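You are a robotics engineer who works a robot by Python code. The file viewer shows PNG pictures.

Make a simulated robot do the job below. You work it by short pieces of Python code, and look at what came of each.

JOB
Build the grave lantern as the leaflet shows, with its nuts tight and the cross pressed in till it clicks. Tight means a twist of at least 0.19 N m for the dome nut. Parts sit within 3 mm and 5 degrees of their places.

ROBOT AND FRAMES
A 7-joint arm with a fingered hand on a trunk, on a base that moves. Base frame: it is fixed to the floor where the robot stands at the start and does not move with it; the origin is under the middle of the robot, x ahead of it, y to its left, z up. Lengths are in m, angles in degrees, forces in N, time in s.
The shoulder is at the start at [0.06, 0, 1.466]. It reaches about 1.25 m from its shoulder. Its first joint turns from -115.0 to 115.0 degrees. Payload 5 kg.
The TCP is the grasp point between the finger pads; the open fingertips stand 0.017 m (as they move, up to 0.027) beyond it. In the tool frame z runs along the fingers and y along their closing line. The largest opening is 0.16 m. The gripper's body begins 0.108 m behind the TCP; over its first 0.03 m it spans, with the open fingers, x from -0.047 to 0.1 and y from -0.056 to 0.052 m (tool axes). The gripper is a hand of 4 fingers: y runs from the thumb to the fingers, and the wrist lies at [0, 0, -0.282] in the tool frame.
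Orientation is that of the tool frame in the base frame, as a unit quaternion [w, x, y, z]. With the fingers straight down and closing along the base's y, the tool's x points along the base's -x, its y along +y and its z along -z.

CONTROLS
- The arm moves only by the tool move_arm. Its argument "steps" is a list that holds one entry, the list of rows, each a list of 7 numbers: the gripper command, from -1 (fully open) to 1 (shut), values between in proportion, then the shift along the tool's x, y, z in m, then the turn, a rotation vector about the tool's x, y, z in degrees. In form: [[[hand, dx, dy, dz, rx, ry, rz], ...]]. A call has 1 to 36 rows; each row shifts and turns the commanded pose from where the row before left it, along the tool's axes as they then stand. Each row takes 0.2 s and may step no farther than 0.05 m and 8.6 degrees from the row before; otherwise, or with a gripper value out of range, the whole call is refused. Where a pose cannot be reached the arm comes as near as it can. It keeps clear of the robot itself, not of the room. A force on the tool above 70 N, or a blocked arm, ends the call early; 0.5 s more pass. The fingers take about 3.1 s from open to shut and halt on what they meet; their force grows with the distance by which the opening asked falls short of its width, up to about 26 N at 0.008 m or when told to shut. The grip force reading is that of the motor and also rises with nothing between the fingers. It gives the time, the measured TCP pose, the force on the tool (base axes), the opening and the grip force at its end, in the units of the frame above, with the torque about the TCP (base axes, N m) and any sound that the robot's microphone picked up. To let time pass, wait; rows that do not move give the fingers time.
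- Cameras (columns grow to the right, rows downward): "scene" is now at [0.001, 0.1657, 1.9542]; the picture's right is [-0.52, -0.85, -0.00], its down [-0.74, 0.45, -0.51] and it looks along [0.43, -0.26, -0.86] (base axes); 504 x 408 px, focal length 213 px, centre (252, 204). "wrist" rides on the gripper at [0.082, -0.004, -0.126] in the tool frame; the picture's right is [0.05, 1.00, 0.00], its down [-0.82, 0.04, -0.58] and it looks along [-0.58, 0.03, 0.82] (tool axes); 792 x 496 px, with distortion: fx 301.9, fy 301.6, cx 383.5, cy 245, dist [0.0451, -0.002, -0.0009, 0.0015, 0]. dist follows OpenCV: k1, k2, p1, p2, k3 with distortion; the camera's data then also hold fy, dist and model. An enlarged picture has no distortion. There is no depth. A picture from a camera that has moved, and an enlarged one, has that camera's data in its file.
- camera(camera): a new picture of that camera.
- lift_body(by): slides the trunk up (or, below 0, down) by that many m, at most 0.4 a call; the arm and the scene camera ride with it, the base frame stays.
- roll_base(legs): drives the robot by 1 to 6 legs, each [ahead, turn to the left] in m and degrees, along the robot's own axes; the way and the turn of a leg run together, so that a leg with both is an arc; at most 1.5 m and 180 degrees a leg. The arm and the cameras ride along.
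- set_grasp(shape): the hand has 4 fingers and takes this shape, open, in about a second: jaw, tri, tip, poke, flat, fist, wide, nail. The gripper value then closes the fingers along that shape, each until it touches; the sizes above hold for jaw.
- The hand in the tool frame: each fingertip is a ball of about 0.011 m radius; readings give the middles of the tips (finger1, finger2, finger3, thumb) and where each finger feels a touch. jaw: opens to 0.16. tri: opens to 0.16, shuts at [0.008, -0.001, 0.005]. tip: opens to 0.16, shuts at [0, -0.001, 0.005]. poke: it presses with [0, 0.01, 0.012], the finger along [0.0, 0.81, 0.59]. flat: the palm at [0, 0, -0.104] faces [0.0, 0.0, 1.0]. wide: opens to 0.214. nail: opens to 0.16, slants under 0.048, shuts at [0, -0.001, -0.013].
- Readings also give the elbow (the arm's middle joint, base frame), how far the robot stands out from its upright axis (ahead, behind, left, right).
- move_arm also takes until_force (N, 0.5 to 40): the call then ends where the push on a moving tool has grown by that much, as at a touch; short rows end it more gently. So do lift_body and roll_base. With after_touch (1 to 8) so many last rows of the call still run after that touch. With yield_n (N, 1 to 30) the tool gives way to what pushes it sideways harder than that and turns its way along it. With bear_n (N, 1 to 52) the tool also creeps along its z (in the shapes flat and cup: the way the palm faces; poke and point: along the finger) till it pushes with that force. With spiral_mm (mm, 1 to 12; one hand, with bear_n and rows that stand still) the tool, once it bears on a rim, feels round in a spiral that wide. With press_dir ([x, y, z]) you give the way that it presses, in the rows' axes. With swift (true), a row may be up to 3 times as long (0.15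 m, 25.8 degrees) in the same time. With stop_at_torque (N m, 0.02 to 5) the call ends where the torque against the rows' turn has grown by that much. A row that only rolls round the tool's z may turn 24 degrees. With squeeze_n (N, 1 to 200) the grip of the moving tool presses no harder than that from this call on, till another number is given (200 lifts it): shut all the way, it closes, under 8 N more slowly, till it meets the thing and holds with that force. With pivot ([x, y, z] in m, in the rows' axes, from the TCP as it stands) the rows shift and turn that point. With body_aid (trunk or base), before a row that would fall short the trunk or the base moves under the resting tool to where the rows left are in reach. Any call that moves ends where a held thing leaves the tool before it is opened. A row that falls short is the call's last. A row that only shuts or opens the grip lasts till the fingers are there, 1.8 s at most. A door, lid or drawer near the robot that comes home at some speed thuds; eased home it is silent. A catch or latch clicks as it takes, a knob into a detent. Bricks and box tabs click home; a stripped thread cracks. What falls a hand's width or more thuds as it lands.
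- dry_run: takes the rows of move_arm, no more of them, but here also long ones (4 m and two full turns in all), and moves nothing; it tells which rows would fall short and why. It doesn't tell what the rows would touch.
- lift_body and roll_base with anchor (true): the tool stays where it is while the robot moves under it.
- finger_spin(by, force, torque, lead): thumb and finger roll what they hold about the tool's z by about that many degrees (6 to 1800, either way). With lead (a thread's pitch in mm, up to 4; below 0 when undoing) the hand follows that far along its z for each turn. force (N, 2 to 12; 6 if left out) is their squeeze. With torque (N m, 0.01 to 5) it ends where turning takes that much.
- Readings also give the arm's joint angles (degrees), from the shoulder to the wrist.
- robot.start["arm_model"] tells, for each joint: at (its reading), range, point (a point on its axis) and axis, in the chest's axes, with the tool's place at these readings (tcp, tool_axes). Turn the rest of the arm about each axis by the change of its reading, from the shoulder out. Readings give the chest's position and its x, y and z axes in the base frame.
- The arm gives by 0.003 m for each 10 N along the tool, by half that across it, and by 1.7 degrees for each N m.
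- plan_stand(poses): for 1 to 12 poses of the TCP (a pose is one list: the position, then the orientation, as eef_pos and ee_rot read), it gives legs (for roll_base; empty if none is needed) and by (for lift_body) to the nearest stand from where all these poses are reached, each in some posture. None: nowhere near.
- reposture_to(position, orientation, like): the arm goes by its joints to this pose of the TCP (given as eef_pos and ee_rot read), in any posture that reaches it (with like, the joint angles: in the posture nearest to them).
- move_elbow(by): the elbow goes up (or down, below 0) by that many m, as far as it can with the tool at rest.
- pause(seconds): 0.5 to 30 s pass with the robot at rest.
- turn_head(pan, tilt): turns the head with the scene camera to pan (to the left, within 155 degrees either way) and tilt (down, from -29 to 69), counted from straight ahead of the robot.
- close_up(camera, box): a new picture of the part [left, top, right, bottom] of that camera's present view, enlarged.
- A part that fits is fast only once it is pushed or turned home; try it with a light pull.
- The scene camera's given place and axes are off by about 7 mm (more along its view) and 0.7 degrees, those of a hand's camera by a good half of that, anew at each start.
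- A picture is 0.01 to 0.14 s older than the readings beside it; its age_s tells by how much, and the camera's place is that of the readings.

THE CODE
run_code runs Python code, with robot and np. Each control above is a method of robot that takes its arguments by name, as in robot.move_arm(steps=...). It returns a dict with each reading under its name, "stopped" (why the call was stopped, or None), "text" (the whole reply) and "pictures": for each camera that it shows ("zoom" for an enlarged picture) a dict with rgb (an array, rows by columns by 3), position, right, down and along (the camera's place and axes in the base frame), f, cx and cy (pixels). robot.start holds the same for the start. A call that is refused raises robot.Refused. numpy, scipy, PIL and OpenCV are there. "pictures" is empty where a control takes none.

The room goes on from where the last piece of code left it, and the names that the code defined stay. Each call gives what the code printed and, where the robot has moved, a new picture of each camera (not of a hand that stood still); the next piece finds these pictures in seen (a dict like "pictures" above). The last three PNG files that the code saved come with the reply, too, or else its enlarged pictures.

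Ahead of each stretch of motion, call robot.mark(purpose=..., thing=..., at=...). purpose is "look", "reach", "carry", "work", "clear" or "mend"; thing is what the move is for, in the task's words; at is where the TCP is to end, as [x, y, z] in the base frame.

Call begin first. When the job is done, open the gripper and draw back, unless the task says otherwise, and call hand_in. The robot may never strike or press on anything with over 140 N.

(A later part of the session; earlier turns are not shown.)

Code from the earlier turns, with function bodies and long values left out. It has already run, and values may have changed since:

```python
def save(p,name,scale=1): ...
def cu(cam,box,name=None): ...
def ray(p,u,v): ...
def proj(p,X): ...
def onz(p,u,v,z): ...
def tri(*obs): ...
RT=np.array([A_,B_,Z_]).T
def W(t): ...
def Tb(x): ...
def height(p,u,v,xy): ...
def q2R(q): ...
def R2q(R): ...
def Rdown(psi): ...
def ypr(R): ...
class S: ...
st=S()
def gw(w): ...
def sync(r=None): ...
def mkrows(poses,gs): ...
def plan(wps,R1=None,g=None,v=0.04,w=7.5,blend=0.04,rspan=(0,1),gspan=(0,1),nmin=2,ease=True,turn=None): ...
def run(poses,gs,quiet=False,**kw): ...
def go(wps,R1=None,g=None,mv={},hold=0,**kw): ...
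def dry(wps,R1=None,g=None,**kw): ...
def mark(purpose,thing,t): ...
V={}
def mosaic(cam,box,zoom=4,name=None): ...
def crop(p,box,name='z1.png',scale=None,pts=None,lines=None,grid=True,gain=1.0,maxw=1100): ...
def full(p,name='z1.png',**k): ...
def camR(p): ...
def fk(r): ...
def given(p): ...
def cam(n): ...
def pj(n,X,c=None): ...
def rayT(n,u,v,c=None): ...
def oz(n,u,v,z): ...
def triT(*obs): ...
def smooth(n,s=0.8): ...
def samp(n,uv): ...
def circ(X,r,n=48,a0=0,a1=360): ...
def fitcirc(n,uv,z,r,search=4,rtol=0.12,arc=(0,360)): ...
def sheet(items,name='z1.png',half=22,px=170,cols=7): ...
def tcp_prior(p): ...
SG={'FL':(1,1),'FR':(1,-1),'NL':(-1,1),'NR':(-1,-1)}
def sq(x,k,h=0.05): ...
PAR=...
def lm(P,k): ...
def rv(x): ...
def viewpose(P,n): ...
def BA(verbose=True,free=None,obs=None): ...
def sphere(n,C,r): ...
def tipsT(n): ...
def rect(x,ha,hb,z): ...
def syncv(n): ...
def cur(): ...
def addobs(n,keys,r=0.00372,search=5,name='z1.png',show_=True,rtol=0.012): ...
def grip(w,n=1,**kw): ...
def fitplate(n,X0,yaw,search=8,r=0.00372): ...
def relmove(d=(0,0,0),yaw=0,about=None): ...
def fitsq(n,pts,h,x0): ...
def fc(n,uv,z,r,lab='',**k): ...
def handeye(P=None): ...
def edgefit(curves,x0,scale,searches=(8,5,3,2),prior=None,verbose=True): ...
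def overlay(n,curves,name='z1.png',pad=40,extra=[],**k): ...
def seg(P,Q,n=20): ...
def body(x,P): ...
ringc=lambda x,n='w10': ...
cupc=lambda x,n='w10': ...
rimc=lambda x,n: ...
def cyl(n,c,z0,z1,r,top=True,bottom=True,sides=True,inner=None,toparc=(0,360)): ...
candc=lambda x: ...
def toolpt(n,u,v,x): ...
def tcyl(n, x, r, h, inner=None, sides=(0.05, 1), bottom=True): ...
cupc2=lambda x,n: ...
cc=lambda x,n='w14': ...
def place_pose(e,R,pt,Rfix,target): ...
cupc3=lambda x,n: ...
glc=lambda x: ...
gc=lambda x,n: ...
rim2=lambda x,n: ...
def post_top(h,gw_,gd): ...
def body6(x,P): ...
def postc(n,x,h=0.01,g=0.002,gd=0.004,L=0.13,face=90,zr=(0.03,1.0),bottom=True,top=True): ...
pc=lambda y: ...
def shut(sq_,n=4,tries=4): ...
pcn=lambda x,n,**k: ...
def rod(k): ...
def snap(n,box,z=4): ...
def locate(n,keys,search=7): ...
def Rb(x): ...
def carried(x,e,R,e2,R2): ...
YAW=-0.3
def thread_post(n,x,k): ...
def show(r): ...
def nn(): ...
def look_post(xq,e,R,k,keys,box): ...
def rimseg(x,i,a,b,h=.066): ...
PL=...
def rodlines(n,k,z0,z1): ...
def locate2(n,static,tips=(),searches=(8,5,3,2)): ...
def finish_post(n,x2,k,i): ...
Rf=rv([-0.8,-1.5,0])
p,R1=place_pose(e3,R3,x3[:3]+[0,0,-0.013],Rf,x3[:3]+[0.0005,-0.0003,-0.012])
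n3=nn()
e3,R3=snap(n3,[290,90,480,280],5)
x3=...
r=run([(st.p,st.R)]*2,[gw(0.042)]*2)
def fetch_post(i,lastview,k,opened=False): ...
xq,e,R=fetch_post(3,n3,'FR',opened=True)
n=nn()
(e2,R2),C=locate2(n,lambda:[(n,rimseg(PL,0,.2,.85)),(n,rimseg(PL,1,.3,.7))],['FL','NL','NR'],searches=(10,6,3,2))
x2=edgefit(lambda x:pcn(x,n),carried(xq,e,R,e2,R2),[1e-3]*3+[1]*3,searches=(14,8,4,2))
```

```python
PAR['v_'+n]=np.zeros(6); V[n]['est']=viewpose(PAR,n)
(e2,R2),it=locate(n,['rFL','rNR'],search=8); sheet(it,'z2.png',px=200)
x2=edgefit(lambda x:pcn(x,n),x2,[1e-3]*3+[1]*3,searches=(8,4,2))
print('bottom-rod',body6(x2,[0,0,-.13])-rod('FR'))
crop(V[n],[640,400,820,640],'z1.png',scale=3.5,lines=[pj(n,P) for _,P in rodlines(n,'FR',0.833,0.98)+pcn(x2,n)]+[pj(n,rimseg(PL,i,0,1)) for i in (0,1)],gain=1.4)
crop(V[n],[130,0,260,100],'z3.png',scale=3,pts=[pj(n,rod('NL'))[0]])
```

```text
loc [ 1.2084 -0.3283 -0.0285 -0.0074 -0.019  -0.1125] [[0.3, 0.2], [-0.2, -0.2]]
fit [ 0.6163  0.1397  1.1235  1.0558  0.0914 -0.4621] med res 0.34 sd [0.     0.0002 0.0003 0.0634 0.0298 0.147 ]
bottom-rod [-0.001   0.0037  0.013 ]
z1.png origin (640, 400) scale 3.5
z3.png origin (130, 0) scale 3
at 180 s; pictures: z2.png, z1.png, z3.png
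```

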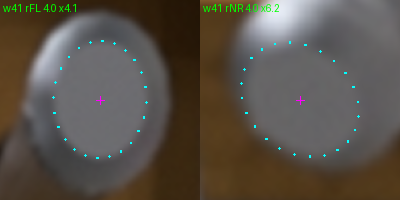

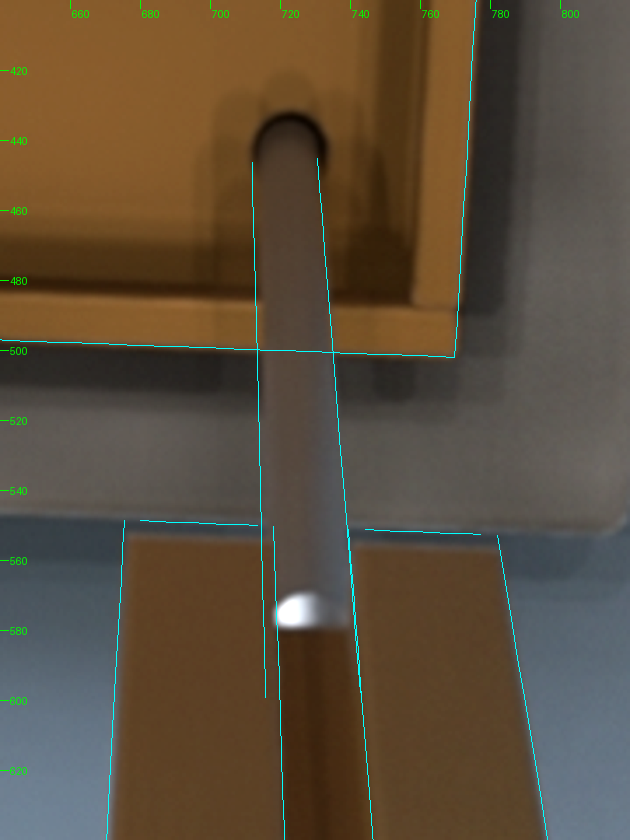

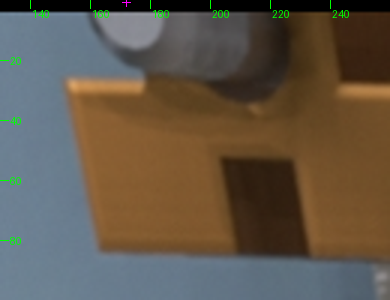

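```python
x2[3]=0.68
x2=edgefit(lambda x:pcn(x,n),x2,[1e-3]*3+[1]*3,searches=(2,2))
print('bottom-rod',body6(x2,[0,0,-.13])-rod('FR'), pj(n,body6(x2,[0,.011,-.13])))
def thread_post(n,x,k,guard=5):
    syncv(n); c=cur(); bot=body6(x,[0,0,-.13]); T=rod(k); h=bot[2]-T[2]
    p1=c+np.r_[T[:2]-bot[:2],0]; p2=c+np.r_[T[:2]-x[:2],0]
    r=go([p1+[0,0,-min(0.004,h/3)],p1+[0,0,-h-0.006]],v=0.0025,ease=False,blend=0.002,mv=dict(until_force=2.5))
    if r['stopped']: return r
    zend=c[2]-(bot[2]-0.8325)
    r=go([np.r_[p2[:2],c[2]-h-0.03],np.r_[p2[:2],zend+0.010]],v=0.005,ease=False,blend=0.005,mv=dict(until_force=guard))
    if r['stopped']: return r
    r=go([np.r_[p2[:2],zend-0.004]],v=0.0015,ease=False,mv=dict(until_force=3)); print('expected end',zend)
    return r
n3,x3=finish_post(n,x2,'FR',3)
```

```text
fit [ 0.6163  0.1397  1.1236  0.7285  0.0618 -0.4546] med res 0.29 sd [0.     0.0002 0.0003 0.0603 0.0271 0.1447]
bottom-rod [-0.0009  0.003   0.0131] [[729.0865 554.1734]]
t 182.1 [0.6183 0.137  1.103 ] yaw 89.54 [0.76 0.28] d [1.1 0.1 5.9] F [ 0.5  0.2 -1.1] M [0.01 0.01 0.01] w 0.0183 gf 8.9 STOP stopped in row 9: the force on the tool changed by as much as was aske
fit [ 0.6196  0.1369  1.1106 -0.0121  0.0701 -0.2761] med res 0.28 sd [0.     0.0001 0.0002 0.1373 0.0287 0.1382]
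z1.png origin (318, 208) scale 0.7
at 182 s; pictures: scene, wrist, z1.png
```

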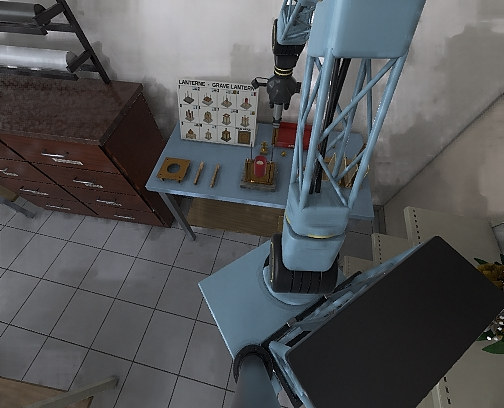

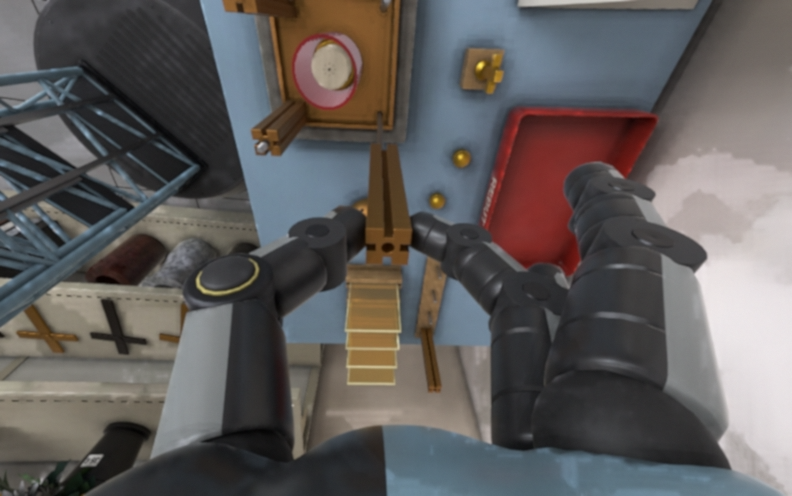

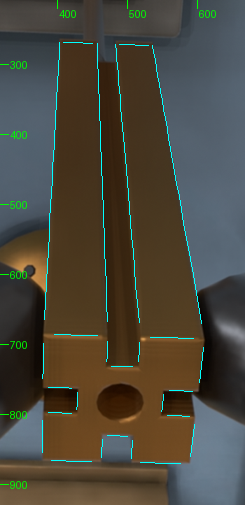

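```python
n=nn(); snap(n,[200,0,480,290])
(e3,R3),it=locate(n,['rFL','rNR'],search=8); sheet(it,'z2.png',px=130)
x2=edgefit(lambda x:pcn(x,n),carried(x2,e2,R2,e3,R3),[1e-3]*3+[1]*3,searches=(6,3,2)); e2,R2=e3,R3
print(e2,ypr(RT@R2),'bottom-rod',body6(x2,[0,0,-.13])-rod('FR'))
crop(V[n],[630,420,820,640],'z1.png',scale=3,lines=[pj(n,P) for _,P in rodlines(n,'FR',0.833,0.98)+pcn(x2,n)]+[pj(n,rimseg(PL,i,0,1)) for i in (0,1)],gain=1.4)
```

```text
outside rFL
loc [-0.0267 -0.1036  0.045  -0.0022  0.0014  0.0019] [[-0.0, 0.0]]
fit [ 0.6196  0.1364  1.1101  0.9087  0.2014 -0.3957] med res 0.28 sd [0.     0.0002 0.0003 0.0644 0.0329 0.149 ]
[0.6194 0.1367 1.1031] (np.float64(89.57), array([0.83, 0.27])) bottom-rod [ 0.0021  0.0001 -0.0003]
z1.png origin (630, 420) scale 3
at 182 s; pictures: z2.png, z1.png
```

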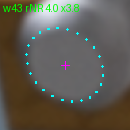

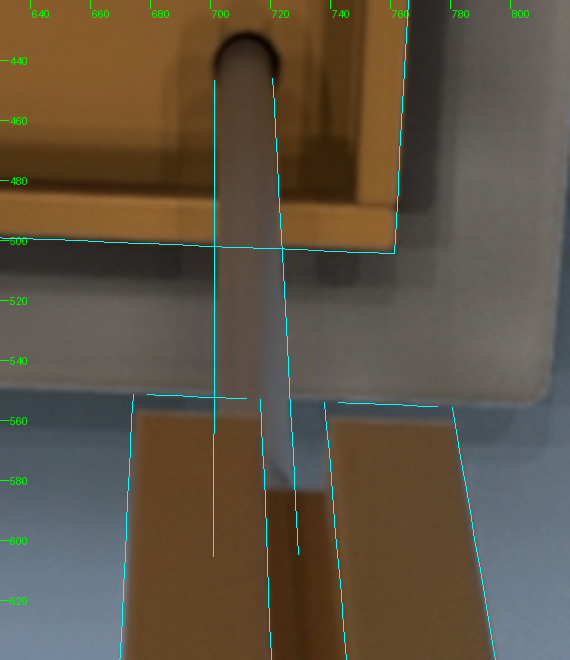

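```python
x2[3]=0.42
x2=edgefit(lambda x:pcn(x,n),x2,[1e-3]*3+[1]*3,searches=(2,2))
bot=body6(x2,[0,0,-.13]); print('bottom-rod',bot-rod('FR'))
mark('mend','post 3',np.r_[rod('FR')[:2],1.09])
syncv(n); c=cur(); d=np.r_[(rod('FR')-bot)[:2],0]
go([c+[0,0,0.0015],c+d+[0,0,0.0015]],v=0.0015,ease=False,blend=0.0005)
r=go([c+d+[0,0,-0.008]],v=0.002,ease=False,mv=dict(until_force=2.5))
n=nn(); snap(n,[200,0,480,290])
(e3,R3),it=locate(n,['rNR'],search=8)
x2=edgefit(lambda x:pcn(x,n),carried(x2,e2,R2,e3,R3),[1e-3]*3+[1]*3,searches=(4,2,2)); e2,R2=e3,R3
print(e2,ypr(RT@R2),'bottom-rod',body6(x2,[0,0,-.13])-rod('FR'),'top-rod',x2[:3]-rod('FR'))
crop(V[n],[630,420,820,640],'z1.png',scale=3,lines=[pj(n,P) for _,P in rodlines(n,'FR',0.833,0.98)+pcn(x2,n)]+[pj(n,rimseg(PL,i,0,1)) for i in (0,1)],gain=1.4)
```

```text
fit [ 0.6196  0.1365  1.1102  0.3909  0.1391 -0.408 ] med res 0.29 sd [0.     0.0002 0.0002 0.0611 0.0283 0.1468]
bottom-rod [ 0.0022 -0.001  -0.0002]
t 183.0 [0.6159 0.1389 1.1031] yaw 89.54 [0.71 0.17] d [-1.4  1.2 -1.5] F [ 0.2  0.3 -1. ] M [ 0.01 -0.   -0.03] w 0.0183 gf 8.9 
t 184.3 [0.6156 0.1382 1.0948] yaw 89.54 [0.76 0.28] d [-1.6  0.6 -0.3] F [-0.5 -1.1 -0.4] M [-0.01  0.01  0.  ] w 0.0183 gf 8.5 
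loc [ 0.7714 -0.3942 -0.1013 -0.0073 -0.014   0.0062] [[0.1, 0.0]]
fit [ 0.6168  0.1375  1.1014  0.3475  0.1074 -0.3501] med res 0.25 sd [0.     0.0002 0.0002 0.0499 0.0271 0.1403]
[0.6166 0.1376 1.0943] (np.float64(89.56), array([0.81, 0.28])) bottom-rod [-0.0005 -0.0001 -0.0091] top-rod [-0.0003 -0.0009  0.1209]
z1.png origin (630, 420) scale 3
at 184 s; pictures: scene, wrist, z1.png
```

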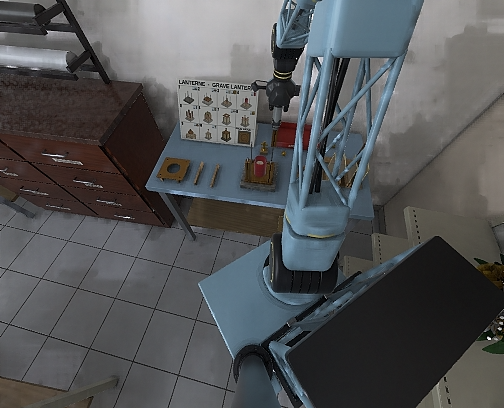

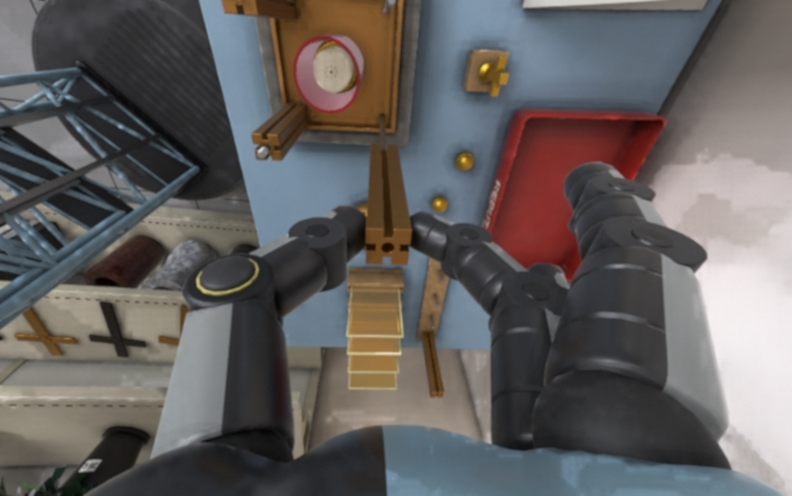

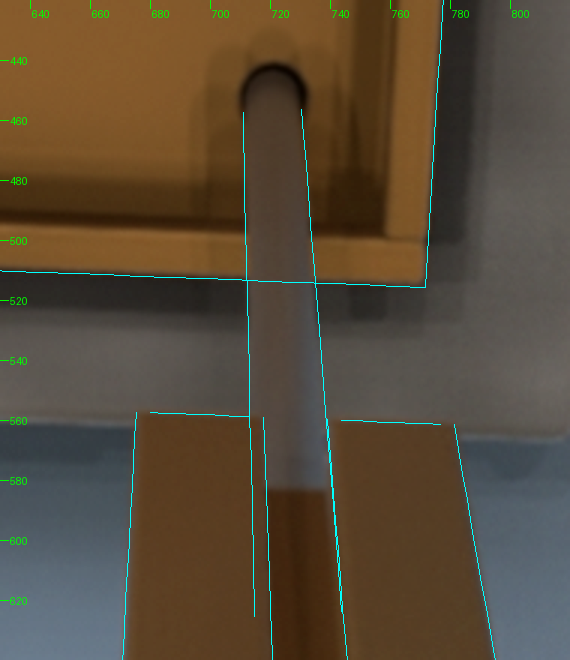

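```python
mark('carry','post 3',np.r_[rod('FR')[:2],0.955])
syncv(n); c=cur(); p=c+[0.0001,0.0005,0]; zend=c[2]-(x2[2]-0.9625)
r=go([p+[0,0,-0.02],[p[0],p[1],zend+0.010]],v=0.005,ease=False,blend=0.005,mv=dict(until_force=5))
if not r['stopped']: r=go([[p[0],p[1],zend-0.004]],v=0.0015,ease=False,mv=dict(until_force=3))
print(zend)
n3=nn(); e3,R3=snap(n3,[290,90,480,280],5)
x3=edgefit(lambda x:pcn(x,n3,bottom=False,zr=(0.03,0.9)),np.r_[carried(x2,e2,R2,e3,R3)[:3],0,0,-0.3],[1e-3]*3+[1]*3,searches=(12,8,4,2))
overlay(n3,pcn(x3,n3),pad=60,scale=0.7,gain=1.5)
```

```text
t 189.9 [0.6153 0.1394 0.9653] yaw 89.43 [ 1.18 -0.17] d [-1.5  1.3 -0.1] F [ 0.2  0.3 -0.5] M [-0.01  0.02  0.  ] w 0.0183 gf 8.7 
t 191.3 [0.6151 0.1377 0.9609] yaw 89.43 [ 1.29 -0.22] d [-1.6 -0.4  9.5] F [0.1 1.  0.6] M [ 0.01 -0.03 -0.01] w 0.0184 gf 9.1 STOP stopped in row 5: the force on the tool changed by as much as was aske
0.9553651821801795
fit [ 0.6165  0.1384  0.9691 -0.6757 -0.0583 -0.2948] med res 0.28 sd [0.     0.0001 0.0002 0.1608 0.034  0.1404]
z1.png origin (318, 210) scale 0.7
at 191 s; pictures: scene, wrist, z1.png
```

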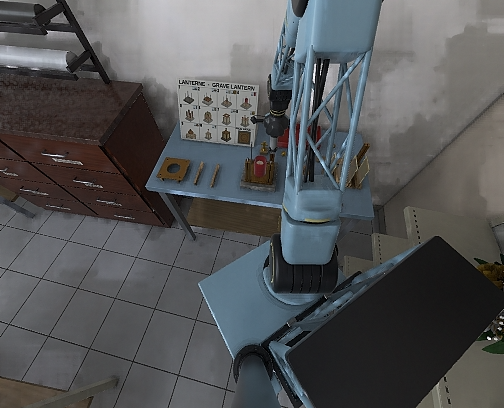

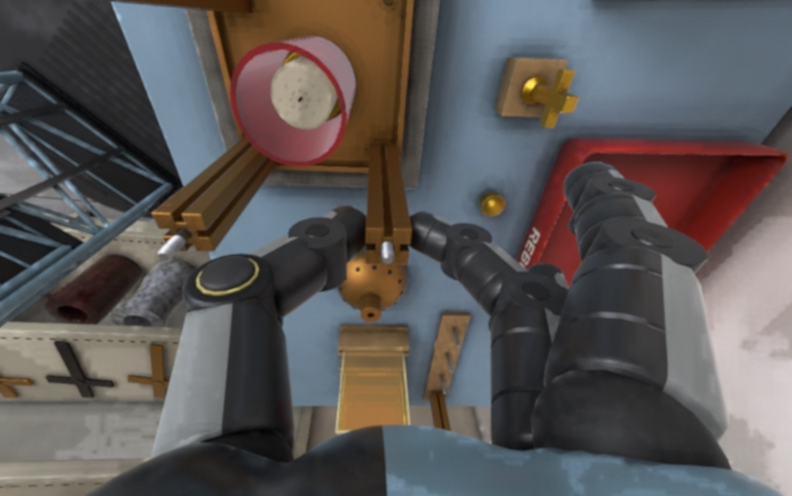

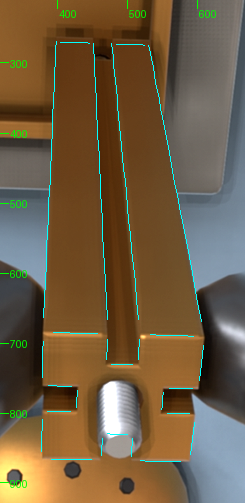

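```python
def swing_in(n,x,k,ab=(1.0,2.0)):
    e,R=V[n]['_tcp']; syncv(n); sa,sb=SG[k]
    Rf=rv([-sb*ab[1],sa*ab[0],0])
    p,R1=place_pose(e,R,x[:3]+[0,0,-0.013],Rf,x[:3]+[-sa*0.0002,-sb*0.0003,-0.012])
    go([p],R1,w=0.9)
    r=go([p+[0,0,-0.012]],v=0.0015,ease=False,mv=dict(until_force=3.5))
    n3=nn(); e3,R3=snap(n3,[290,90,480,280],5)
    x3=edgefit(lambda x:pcn(x,n3,bottom=False,zr=(0.03,0.9)),np.r_[carried(x,e,R,e3,R3)[:3],0,0,-0.3],[1e-3]*3+[1]*3,searches=(12,8,4,2))
    overlay(n3,pcn(x3,n3),pad=60,scale=0.7,gain=1.5); return n3,x3
n3,x3=swing_in(n3,x3,'FR',(0.5,2.2))
```

```text
t 192.3 [0.6152 0.1374 0.9613] yaw 89.6 [0.76 2.17] d [-1.1 -0.7 -1.1] F [-1.3  1.2 -1.3] M [-0.02 -0.02 -0.02] w 0.0184 gf 8.9 
t 194.6 [0.6157 0.1385 0.9543] yaw 89.6 [0.76 2.17] d [-0.6  0.3  3.9] F [-1.7  0.5 -1.1] M [0.   0.   0.01] w 0.0182 gf 9.1 STOP stopped in row 9: the force on the tool changed by as much as was aske
fit [ 0.6164  0.1388  0.9616  0.0446  0.0952 -0.1539] med res 0.32 sd [0.     0.0001 0.0002 0.1743 0.0355 0.1298]
z1.png origin (316, 230) scale 0.7
at 195 s; pictures: scene, wrist, z1.png
```

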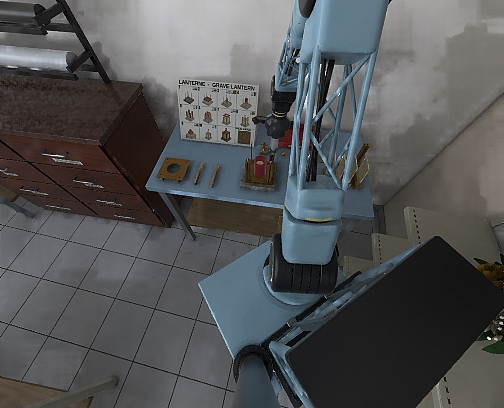

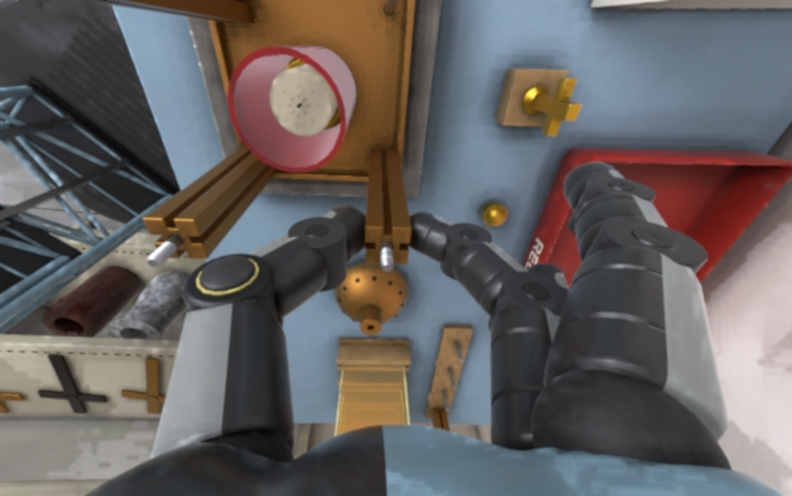

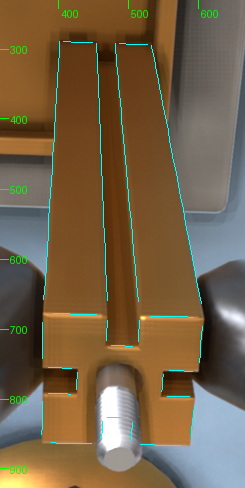

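```python
xq,e,R=fetch_post(4,n3,'FL')
n=nn(); snap(n,[200,60,480,290])
(e2,R2),it=locate(n,['rNL'],search=8); sheet(it,'z2.png',px=130)
x2=edgefit(lambda x:pcn(x,n),carried(xq,e,R,e2,R2),[1e-3]*3+[1]*3,searches=(14,8,4,2))
print('in tool',R2.T@(x2[:3]-e2),'bottom-rod',body6(x2,[0,0,-.13])-rod('FL'))
crop(V[n],[230,60,860,560],'z1.png',scale=2,lines=[pj(n,P) for _,P in rodlines(n,'FL',0.833,0.98)+pcn(x2,n)]+[pj(n,rimseg(PL,i,0,1)) for i in (0,2,3)],gain=1.4,pts=[pj(n,rod(k))[0] for k in SG])
```

```text
t 200.4 [ 0.73   -0.3007  0.9682] yaw 89.94 [-0.57  0.14] d [-0.6  1.3  0.2] F [-0.6  0.8  0.4] M [-0.05  0.03 -0.02] w 0.0424 gf 0.0 
fit [ 0.7293 -0.3014 -0.2888] med res 0.25 sd [0.     0.     0.1297]
t 201.5 [ 0.7308 -0.3029  0.9263] yaw 89.94 [-0.57  0.14] d [ 0.3 -1.5 -0.7] F [ 0.6  0.7 -0.6] M [-0.01  0.01  0.01] w 0.0424 gf 0.0 
t 204.3 [ 0.7309 -0.3028  0.9265] yaw 89.94 [-0.41 -0.06] d [ 0.4 -1.5 -0.5] F [-0.3  0.4  0.6] M [-0.02 -0.03 -0.02] w 0.0178 gf 9.0 
[[0.0295, 0.0991, 0.0041], [-0.0002, 0.0198, 0.0058], [-0.0303, 0.0984, 0.0042], [0.0002, -0.0204, 0.0041]]
[None, [0.0003, 0.0128, 0.0063], None, [0.0003, -0.0099, 0.0046]]
fit [ 0.732  -0.3031  0.9364 -0.1605  1.3891 -0.3135] med res 0.32 sd [0.     0.0001 0.0002 0.0456 0.025  0.1248]
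in tool [ 0.0007  0.0007 -0.0096]
t 205.3 [ 0.7309 -0.3041  0.9525] yaw 89.94 [-0.41 -0.06] d [-0.3 -0.3  0.7] F [ 0.  -0.5 -2. ] M [0.05 0.   0.02] w 0.0178 gf 9.1 
t 210.4 [0.6186 0.2395 1.1165] yaw 89.69 [1.68 0.35] d [1.3 1.8 0.7] F [-0.   0.4 -1. ] M [-0.    0.04  0.  ] w 0.0178 gf 9.1 
loc [ 1.1212  0.1042 -0.3074  0.0024 -0.0234 -0.0018] [[0.1, -0.0]]
fit [ 0.6199  0.24    1.1249 -0.1272 -0.1363 -0.4571] med res 0.27 sd [0.     0.0002 0.0002 0.057  0.029  0.1427]
in tool [ 0.0009  0.001  -0.0098] bottom-rod [0.0026 0.0014 0.0144]
z1.png origin (230, 60) scale 2
at 210 s; pictures: scene, wrist, z2.png, z1.png
```

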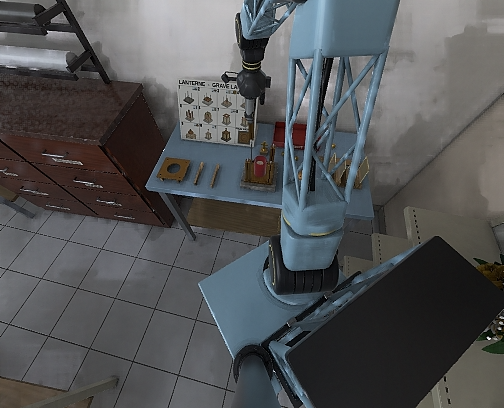

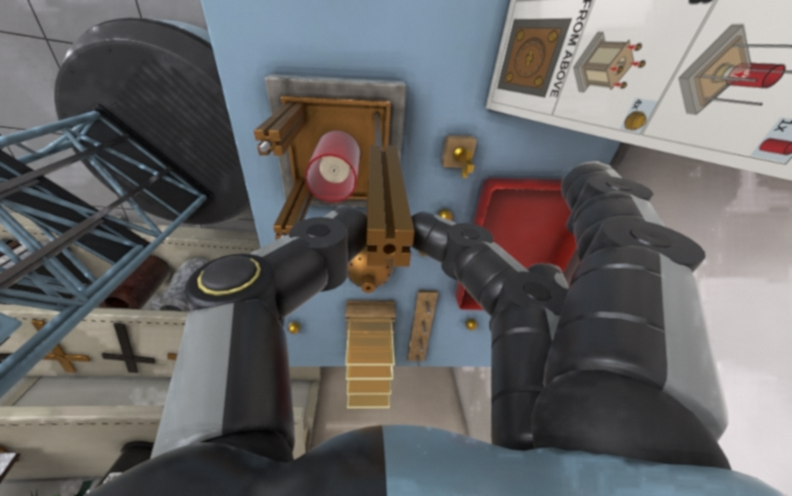

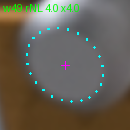

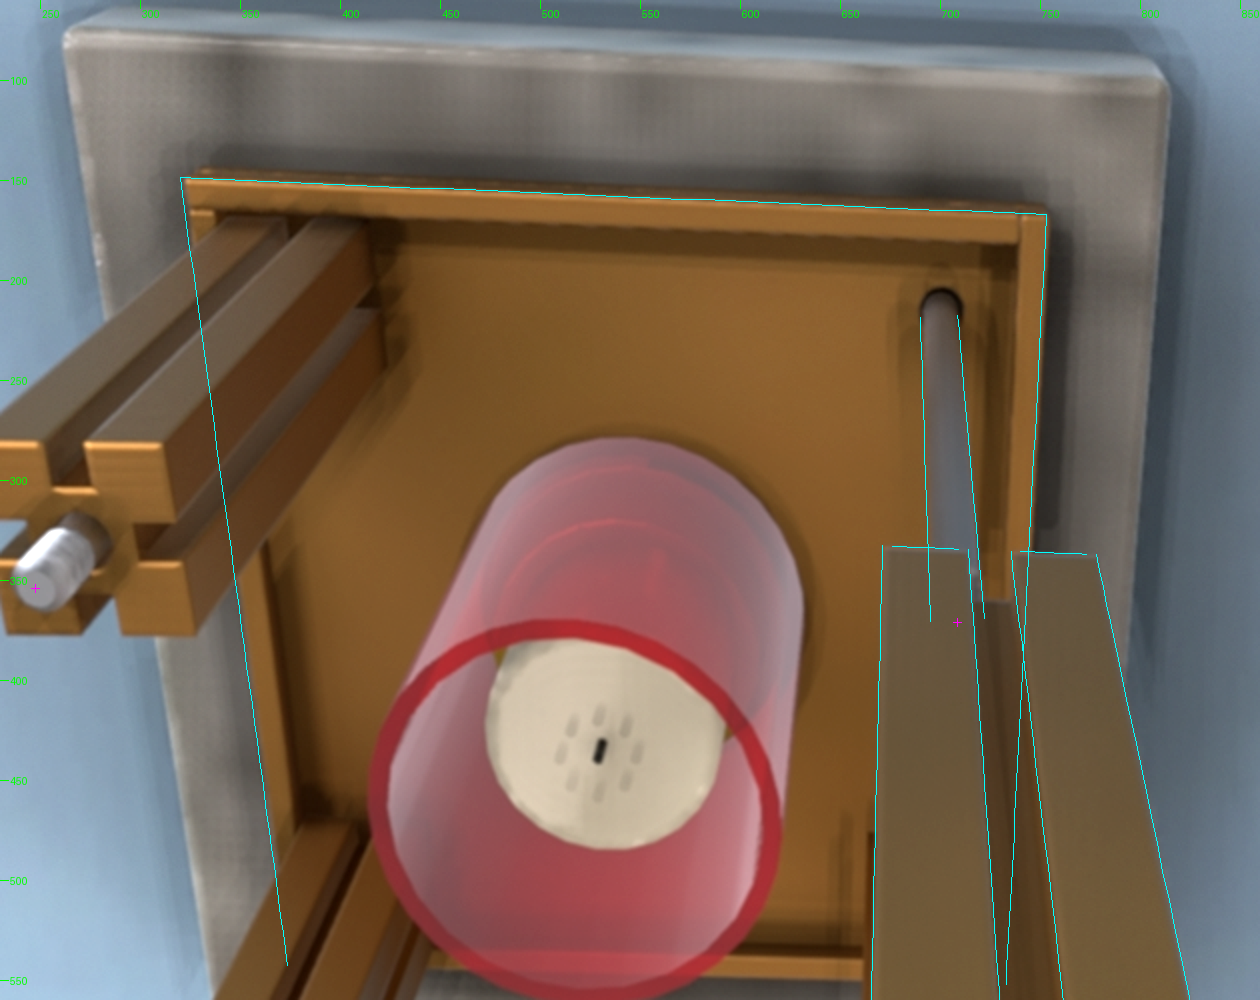

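```python
syncv(n); c=cur()
mark('carry','post 4',np.r_[rod('FL')[:2],0.953])
go([c+[-0.0023,-0.0009,-0.003],c+[-0.0023,-0.0009,-0.0115]],v=0.004,ease=False,blend=0.001)
n=nn(); snap(n,[200,60,480,290])
(e3,R3),it=locate(n,['rNL'],search=8)
x2=edgefit(lambda x:pcn(x,n),carried(x2,e2,R2,e3,R3),[1e-3]*3+[1]*3,searches=(4,2,2)); e2,R2=e3,R3
print('bottom-rod',body6(x2,[0,0,-.13])-rod('FL'),'top-rod',x2[:3]-rod('FL'))
crop(V[n],[640,160,820,420],'z1.png',scale=2.5,lines=[pj(n,P) for _,P in rodlines(n,'FL',0.833,0.98)+pcn(x2,n)]+[pj(n,rimseg(PL,i,0,1)) for i in (0,2,3)],gain=1.4)
```

```text
t 211.5 [0.6152 0.2394 1.1048] yaw 89.69 [1.68 0.35] d [-1.7  1.2  1.2] F [ 0.   0.3 -1.3] M [ 0.03 -0.   -0.01] w 0.0178 gf 9.3 
loc [ 0.7806 -0.238  -0.1369 -0.005  -0.0158  0.004 ] [[0.1, 0.0]]
fit [ 0.6168  0.2395  1.114   0.1931 -0.0739 -0.5557] med res 0.26 sd [0.     0.0002 0.0002 0.0578 0.0289 0.1543]
bottom-rod [-0.0007  0.0016  0.0036] top-rod [-0.0009  0.0011  0.1336]
z1.png origin (640, 160) scale 2.5
at 212 s; pictures: scene, wrist, z1.png
```

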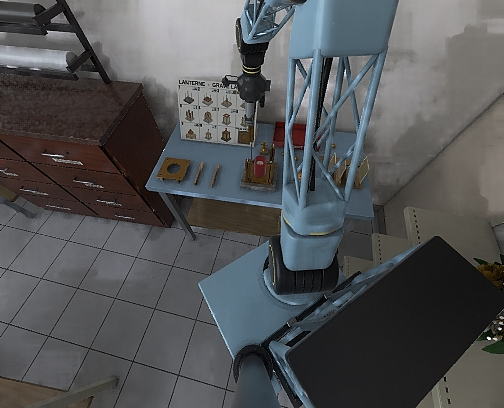

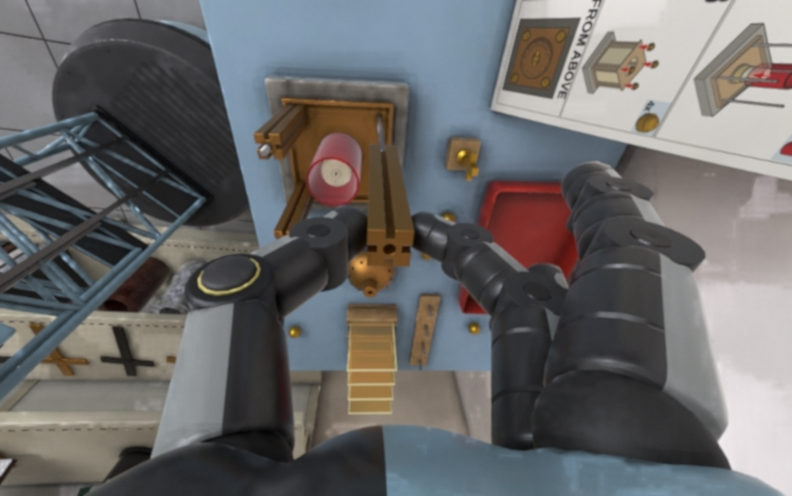

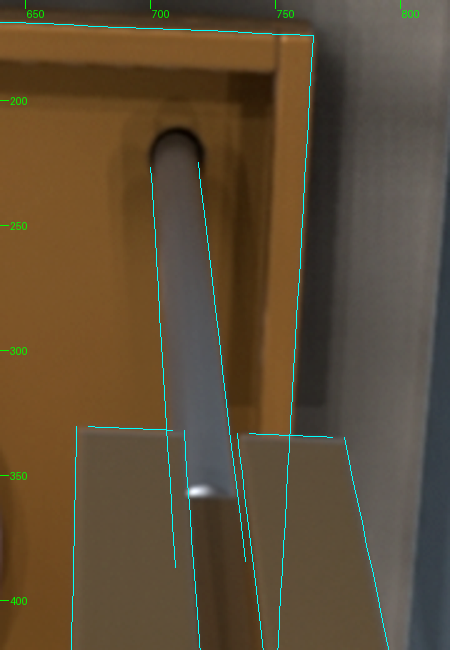

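```python
syncv(n); c=cur(); d=np.array([0.0003,-0.0014,0])
r=go([c+d+[0,0,-0.001],c+d+[0,0,-0.012]],v=0.002,ease=False,blend=0.0005,mv=dict(until_force=2.5))
if not r['stopped']:
    p=c+[0.0005,-0.0011,0]; zend=c[2]-(x2[2]-0.9622)
    r=go([p+[0,0,-0.03],[p[0],p[1],zend+0.010]],RT@rv([-0.8,0.8,0])@R2,v=0.005,ease=False,blend=0.005,rspan=(0.6,1),mv=dict(until_force=5))
    if not r['stopped']: r=go([[p[0],p[1],zend-0.004]],v=0.0015,ease=False,mv=dict(until_force=3))
    print(zend)
n3=nn(); e3,R3=snap(n3,[290,90,480,280],5)
x3=edgefit(lambda x:pcn(x,n3,bottom=False,zr=(0.03,0.9)),np.r_[carried(x2,e2,R2,e3,R3)[:3],0,0,-0.3],[1e-3]*3+[1]*3,searches=(12,8,4,2))
overlay(n3,pcn(x3,n3),pad=60,scale=0.7,gain=1.5)
```

```text
t 213.4 [0.6153 0.237  1.0925] yaw 89.58 [ 1.74 -0.06] d [-1.1 -0.3  0.3] F [-0.3 -0.5 -0.7] M [ 0.06  0.02 -0.04] w 0.0178 gf 8.9 
t 219.1 [0.6148 0.2383 0.9615] yaw 89.68 [ 1.35 -0.63] d [-1.9  0.6 -0.9] F [ 0.3  1.5 -0.5] M [ 0.04 -0.03  0.01] w 0.0177 gf 9.4 
t 221.4 [0.6146 0.2373 0.9518] yaw 89.68 [ 1.35 -0.63] d [-2.1 -0.3  3.4] F [-0.8  0.5  0.7] M [-0.01 -0.02  0.  ] w 0.0181 gf 8.9 STOP stopped in row 9: the force on the tool changed by as much as was aske
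0.952388521353498
fit [ 0.617   0.2387  0.9628 -0.395  -0.0065 -0.1597] med res 0.36 sd [0.     0.0001 0.0002 0.1414 0.0289 0.1478]
z1.png origin (322, 201) scale 0.7
at 221 s; pictures: scene, wrist, z1.png
```

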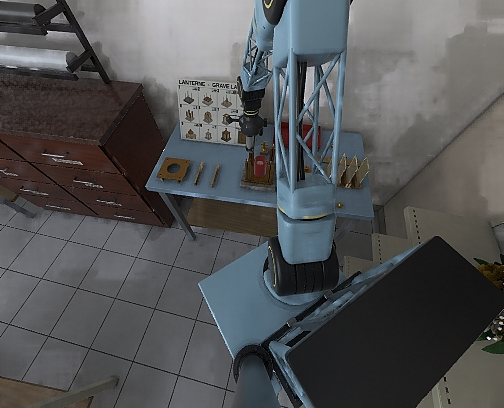

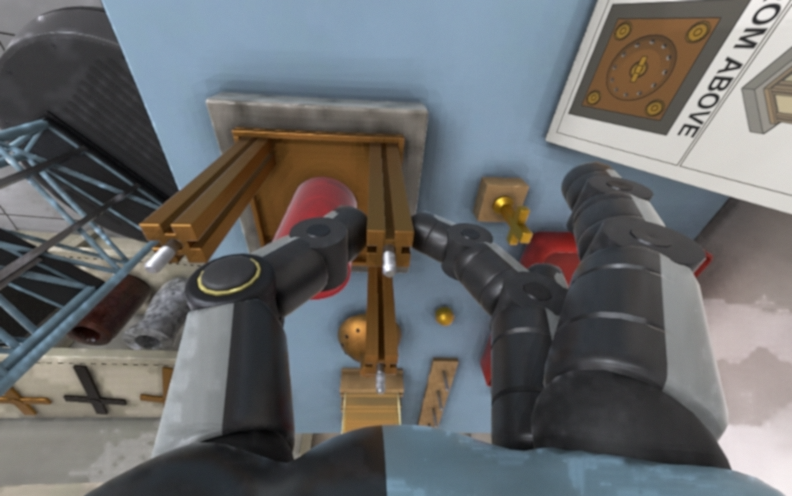

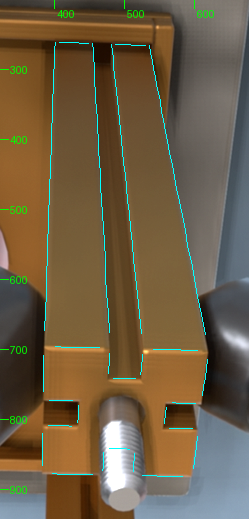

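```python
s=0.598
print('pane1 near top',triT(('w21',10/s,426/s),('sC',551/2,557/2)))
print('pane4 far top',triT(('w21',354/s,733/s),('s3r',668/1.6667,265/1.6667),('sC',848/2,448/2)))
print('pane3 far top',triT(('w21',341/s,651/s),('s3r',556/1.6667,252/1.6667),('sC',742/2,435/2)))
for nm,uv in {'p4near':(690,404),'p3near':(574,391),'p2far':(446,240),'p2near':(460,379)}.items(): print(nm,oz('s3r',uv[0]/1.6667,uv[1]/1.6667,0.934))
print('p1far',oz('sC',549/2,410/2,0.934))
print('p4 slot near',oz('s3r',598/1.6667,541/1.6667,0.83),'p3',oz('s3r',492/1.6667,530/1.6667,0.83))
print('rack',oz('w21',160/s,218/s,0.806),oz('w21',400/s,231/s,0.806))
```

```text
pane1 near top (array([ 0.5724, -0.1497,  0.9326]), [0.22, 0.22])
pane4 far top (array([ 0.6573, -0.2933,  0.9316]), [0.38, 0.19, 0.54])
pane3 far top (array([ 0.6576, -0.2428,  0.9316]), [0.05, 0.22, 0.2])
p4near [ 0.5711 -0.291   0.934 ]
p3near [ 0.5709 -0.2411  0.934 ]
p2far [ 0.6547 -0.1916  0.934 ]
p2near [ 0.5702 -0.1916  0.934 ]
p1far [ 0.6567 -0.1494  0.934 ]
p4 slot near [ 0.5735 -0.2965  0.83  ] p3 [ 0.5724 -0.2462  0.83  ]
rack [ 0.5669 -0.1251  0.806 ] [ 0.6661 -0.1251  0.806 ]
at 221 s; pictures: none, as the robot has not moved
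```

```python
syncv(n3); c=cur()
mark('clear','post 4',c+[0,0,0.08])
run([(st.p,st.R)]*2,[gw(0.042)]*2)
go([[c[0],c[1],1.03]],v=0.025)
mark('reach','pane 1',[0.607,-0.293,0.975])
r=robot.set_grasp(shape='tri'); st.last=r; st.g=-1.0; print(r['fingertips'])
r=go([[0.607,-0.28,1.03],[0.607,-0.293,0.975]],Rdown(0),g=gw(0.022),blend=0.045,gspan=(0,0.85),v=0.035)
print(r['fingertips'],r['joint angles'])
n=nn(); e,R=snap(n,[180,20,600,330]); print(n,e,ypr(RT@R)); full(V[n],'z1.png',maxw=1300)
m=mosaic('scene',[225,135,295,200],6,'s11'); m['est']=viewpose(PAR,'s11'); full(m,'z2.png',gain=1.3)
```

```text
t 223.4 [0.616  0.237  0.9518] yaw 89.78 [ 0.89 -0.79] d [-0.5 -0.5 -0.3] F [ 0.4  0.9 -0.6] M [-0.02 -0.01  0.02] w 0.0414 gf 0.0 
t 225.1 [0.6153 0.2377 1.0322] yaw 89.78 [ 0.89 -0.79] d [-1.2  0.1  2.2] F [ 0.4  0.2 -1. ] M [-0.03  0.01 -0.01] w 0.0414 gf 0.1 
[[0.0296, 0.093, 0.0055], [-0.0003, 0.0855, 0.0069], [-0.0302, 0.1249, -0.0151], [-0.0002, -0.0886, 0.0058]]
t 230.5 [ 0.6057 -0.2935  0.9759] yaw 0.16 [-0.61 -0.35] d [-1.3 -0.5  0.9] F [-0.1 -0.2  0.5] M [0.02 0.03 0.03] w 0.0222 gf 0.1 
[[0.0301, 0.0212, 0.0065], [-0.0004, 0.022, 0.0062], [-0.0302, 0.1249, -0.0151], [-0.0001, -0.0233, 0.004]] [56.9, 33.8, -18.3, 104.1, 13.8, 44.5, 47.9]
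w52 [ 0.6068 -0.2939  0.976 ] (np.float64(0.17), array([-0.5 , -0.29]))
z1.png origin (0, 0) scale 0.7341
z2.png origin (0, 0) scale 2.1825
at 231 s; pictures: scene, wrist, z1.png, z2.png
```

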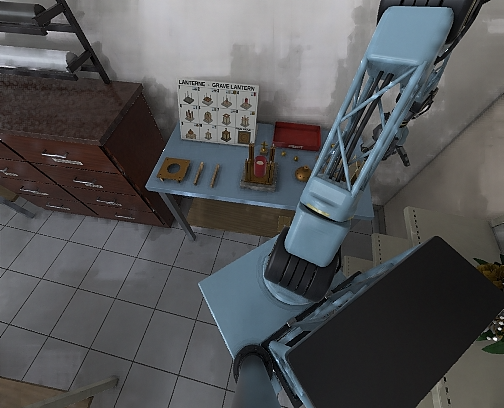

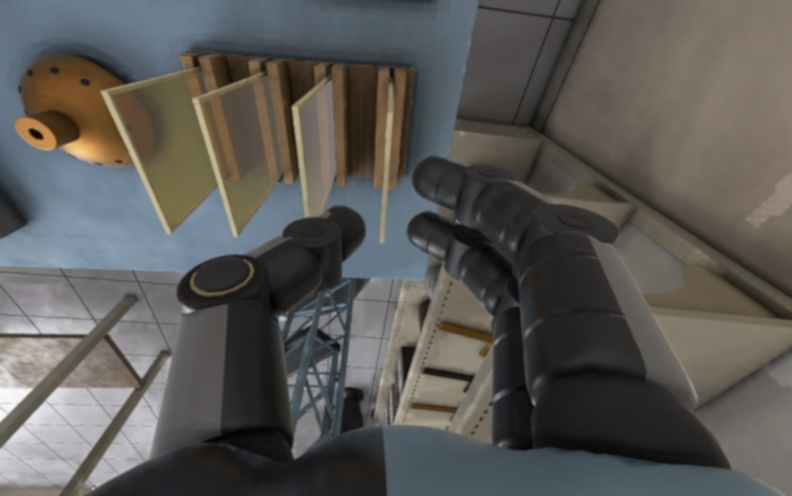

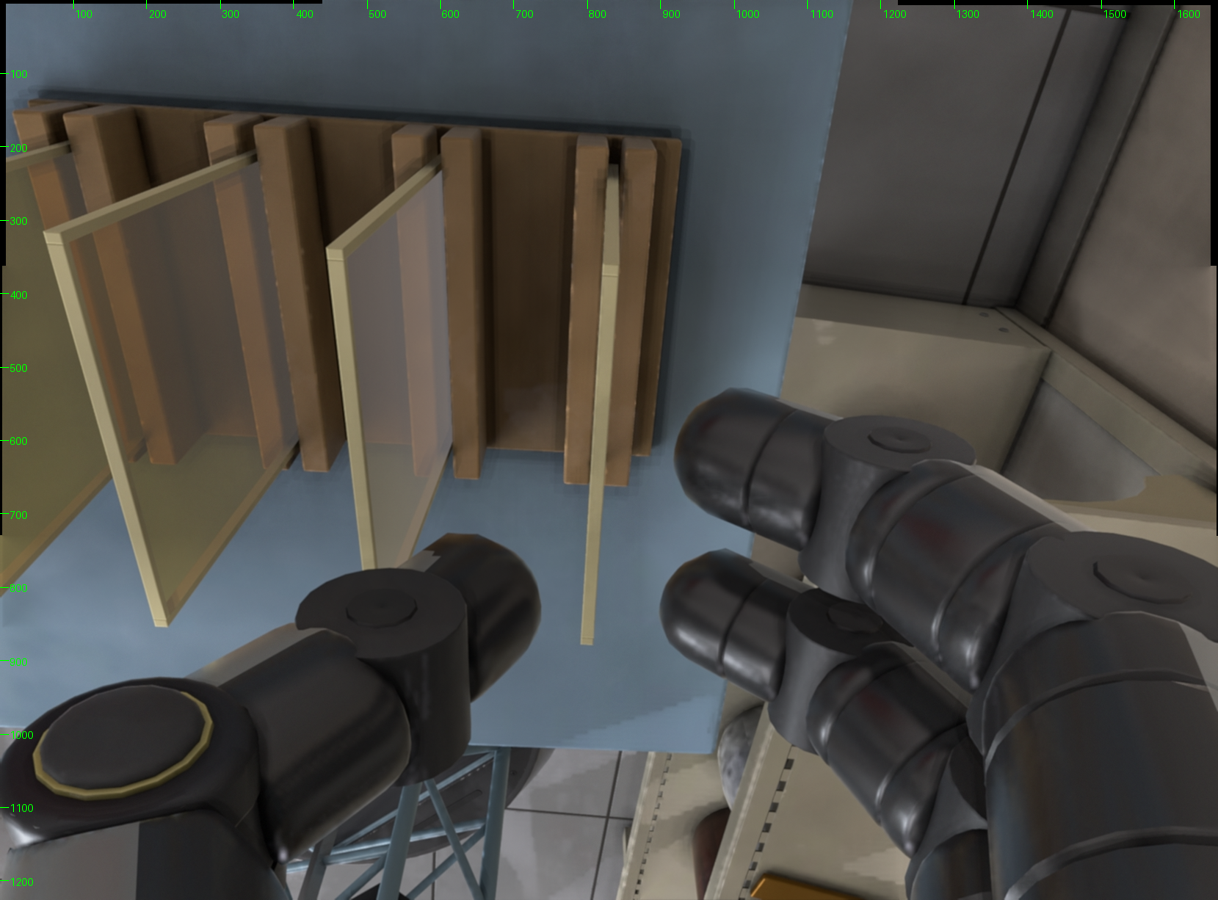

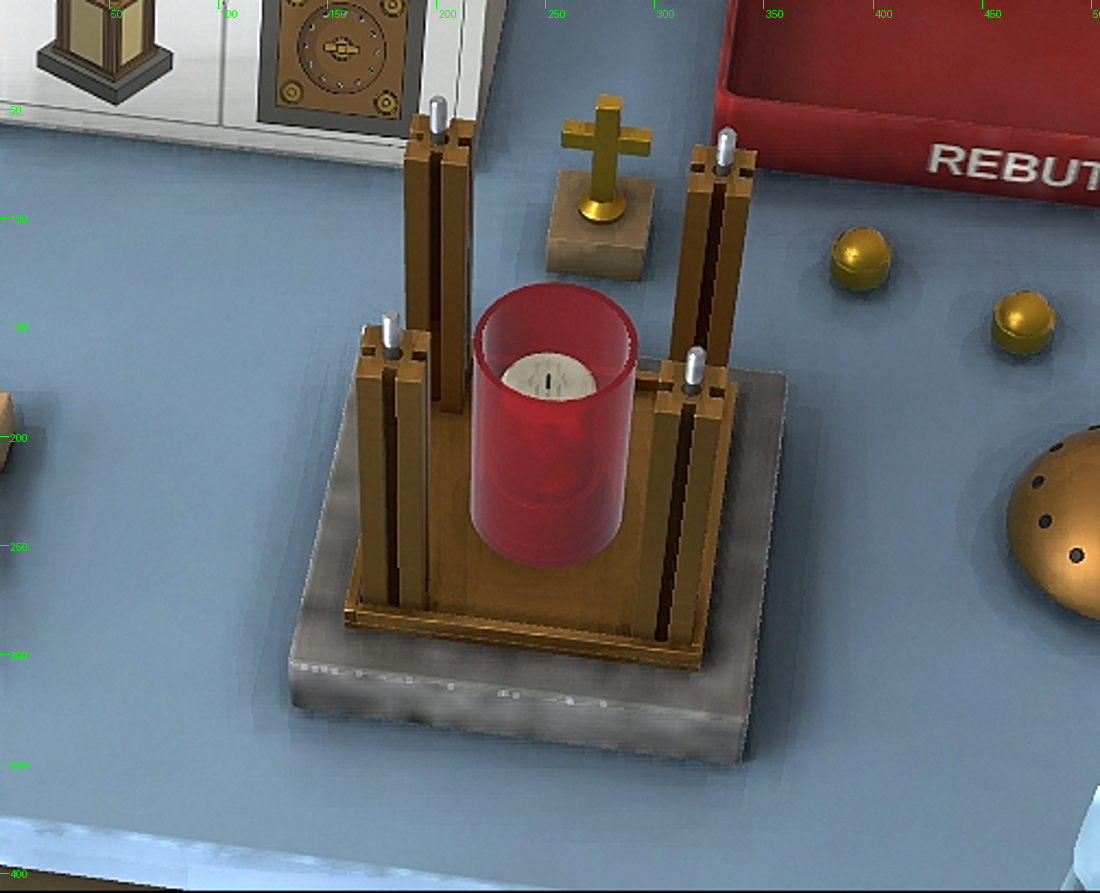

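```python
PW,PT,PH=0.085,0.003,0.126
def panec(n,x,Wd=None,t=None,H=None,side=1,zr=(0.02,0.98),ur=(-0.97,0.97),bottom=True,far=True):
    Wd=Wd or PW; t=t or PT; H=H or PH; h=Wd/2; out=[]
    for v in (-t/2,t/2):
        out.append((n,body6(x,seg([side*h*ur[0],v,0],[side*h*ur[1],v,0],30))))
        out.append((n,body6(x,seg([side*h,v,-H*zr[0]],[side*h,v,-H*zr[1]],30))))
    out.append((n,body6(x,seg([side*h,-t*.35,0],[side*h,t*.35,0],6))))
    if far: out.append((n,body6(x,seg([-side*h,-t*.35,0],[-side*h,t*.35,0],6))))
    if bottom: out.append((n,body6(x,seg([side*h,-t*.35,-H],[side*h,t*.35,-H],6))))
    return out
s=0.7341
for nm,uv in {'4far':(611,266),'4near':(587,644),'3far':(335,250),'2far':(53,233),'2near':(161,625)}.items(): print(nm,oz(n,uv[0]/s,uv[1]/s,0.932))
print(triT((n,611/s,266/s),('w21',354/0.598,733/0.598),('s3r',668/1.6667,265/1.6667)),triT((n,587/s,644/s),('s3r',690/1.6667,405/1.6667)))
F=oz(n,611/s,266/s,0.932); N_=oz(n,587/s,644/s,0.932)
y=edgefit(lambda y:panec(n,[y[0],y[1],0.932,y[2],0,y[3]],y[4],y[5],0.126,zr=(0.02,0.6),bottom=False),[*((F+N_)/2)[:2],-1.6,-0.3,0.085,0.003],[1e-3,1e-3,1,1,1e-3,1e-3],searches=(5,3,2))
overlay(n,panec(n,[y[0],y[1],0.932,y[2],0,y[3]],y[4],y[5],0.126),pad=100)
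```

```text
4far [ 0.6581 -0.2933  0.932 ]
4near [ 0.5728 -0.2929  0.932 ]
3far [ 0.6583 -0.2432  0.932 ]
2far [ 0.6587 -0.1933  0.932 ]
2near [ 0.5738 -0.1927  0.932 ]
(array([ 0.6574, -0.2934,  0.9312]), [0.44, 0.43, 0.1]) (array([ 0.5727, -0.2927,  0.9316]), [0.28, 0.28])
fit [ 0.6154 -0.293  -1.6679 -0.3511  0.0857  0.0031] med res 0.23 sd [0.0001 0.     0.0478 0.0435 0.0001 0.    ]
z1.png origin (690, 125) scale 1.0539
at 231 s; pictures: z1.png
```

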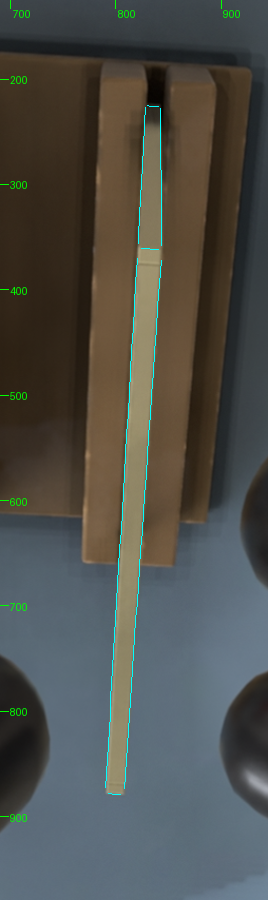

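```python
PW,PT,PH=0.0856,0.003,0.126
PIN=np.array([0,-0.001,0.0049])
def pane_grasp_pose(xp,psi,depth=0.009):
    Rt=Rb(xp)@RT.T@Rdown(psi)@rv([-4.5,0,0])
    return body6(xp,[0,0,-depth])-Rt@PIN, RT@Rt
xp=np.array([y[0],y[1],0.9317,y[2],0,y[3]])
pg,Rg=pane_grasp_pose(xp,0); print(pg,ypr(Rg),(RT.T@Rg)@np.array([0,.024,.002]))
syncv(n)
mark('reach','pane 1',pg)
r=robot.set_grasp(shape='tip'); st.last=r; st.g=-1.0
r=run([(st.p,st.R)],[gw(0.08)],quiet=True)
poses,gs=plan([pg+[0,0,0.027]],Rg,gw(0.015),nmin=8,gspan=(0,0.3)); poses+=[poses[-1]]; gs+=[gs[-1]]
r=run(poses,gs); print(r['fingertips'])
n=nn(); e,R=snap(n,[290,60,480,300]); print(n,e,ypr(RT@R))
xp=edgefit(lambda x:panec(n,np.r_[x[:2],0.9317,x[2],0,x[3]],zr=(0.02,0.6),bottom=False,far=False,ur=(0.1,0.97)),[xp[0],xp[1],xp[3],xp[5]],[1e-3,1e-3,1,1],searches=(10,5,3,2)); xp=np.r_[xp[:2],0.9317,xp[2],0,xp[3]]
overlay(n,panec(n,xp),pad=250,scale=0.9)
```

```text
[ 0.6154 -0.2937  0.9277] (np.float64(-0.35), array([-0.03, -6.16])) [-0.0001 -0.0241  0.0006]
t 236.1 [ 0.6162 -0.2917  0.9546] yaw -0.37 [ 0.33 -5.6 ] d [ 0.8  2.  -0.1] F [-0.2  0.4  0.1] M [-0.03  0.    0.  ] w 0.0154 gf 0.0 
[[0.0298, 0.1252, -0.0153], [-0.0003, 0.0186, 0.0061], [-0.0298, 0.1257, -0.0159], [-0.0001, -0.0213, 0.0037]]
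w53 [ 0.6163 -0.2932  0.9539] (np.float64(-0.35), array([ 0.32, -5.6 ]))
fit [ 0.6154 -0.2931 -1.4944 -0.4347] med res 0.21 sd [0.0001 0.     0.0613 0.1005]
z1.png origin (96, 0) scale 0.9
at 236 s; pictures: scene, wrist, z1.png
```

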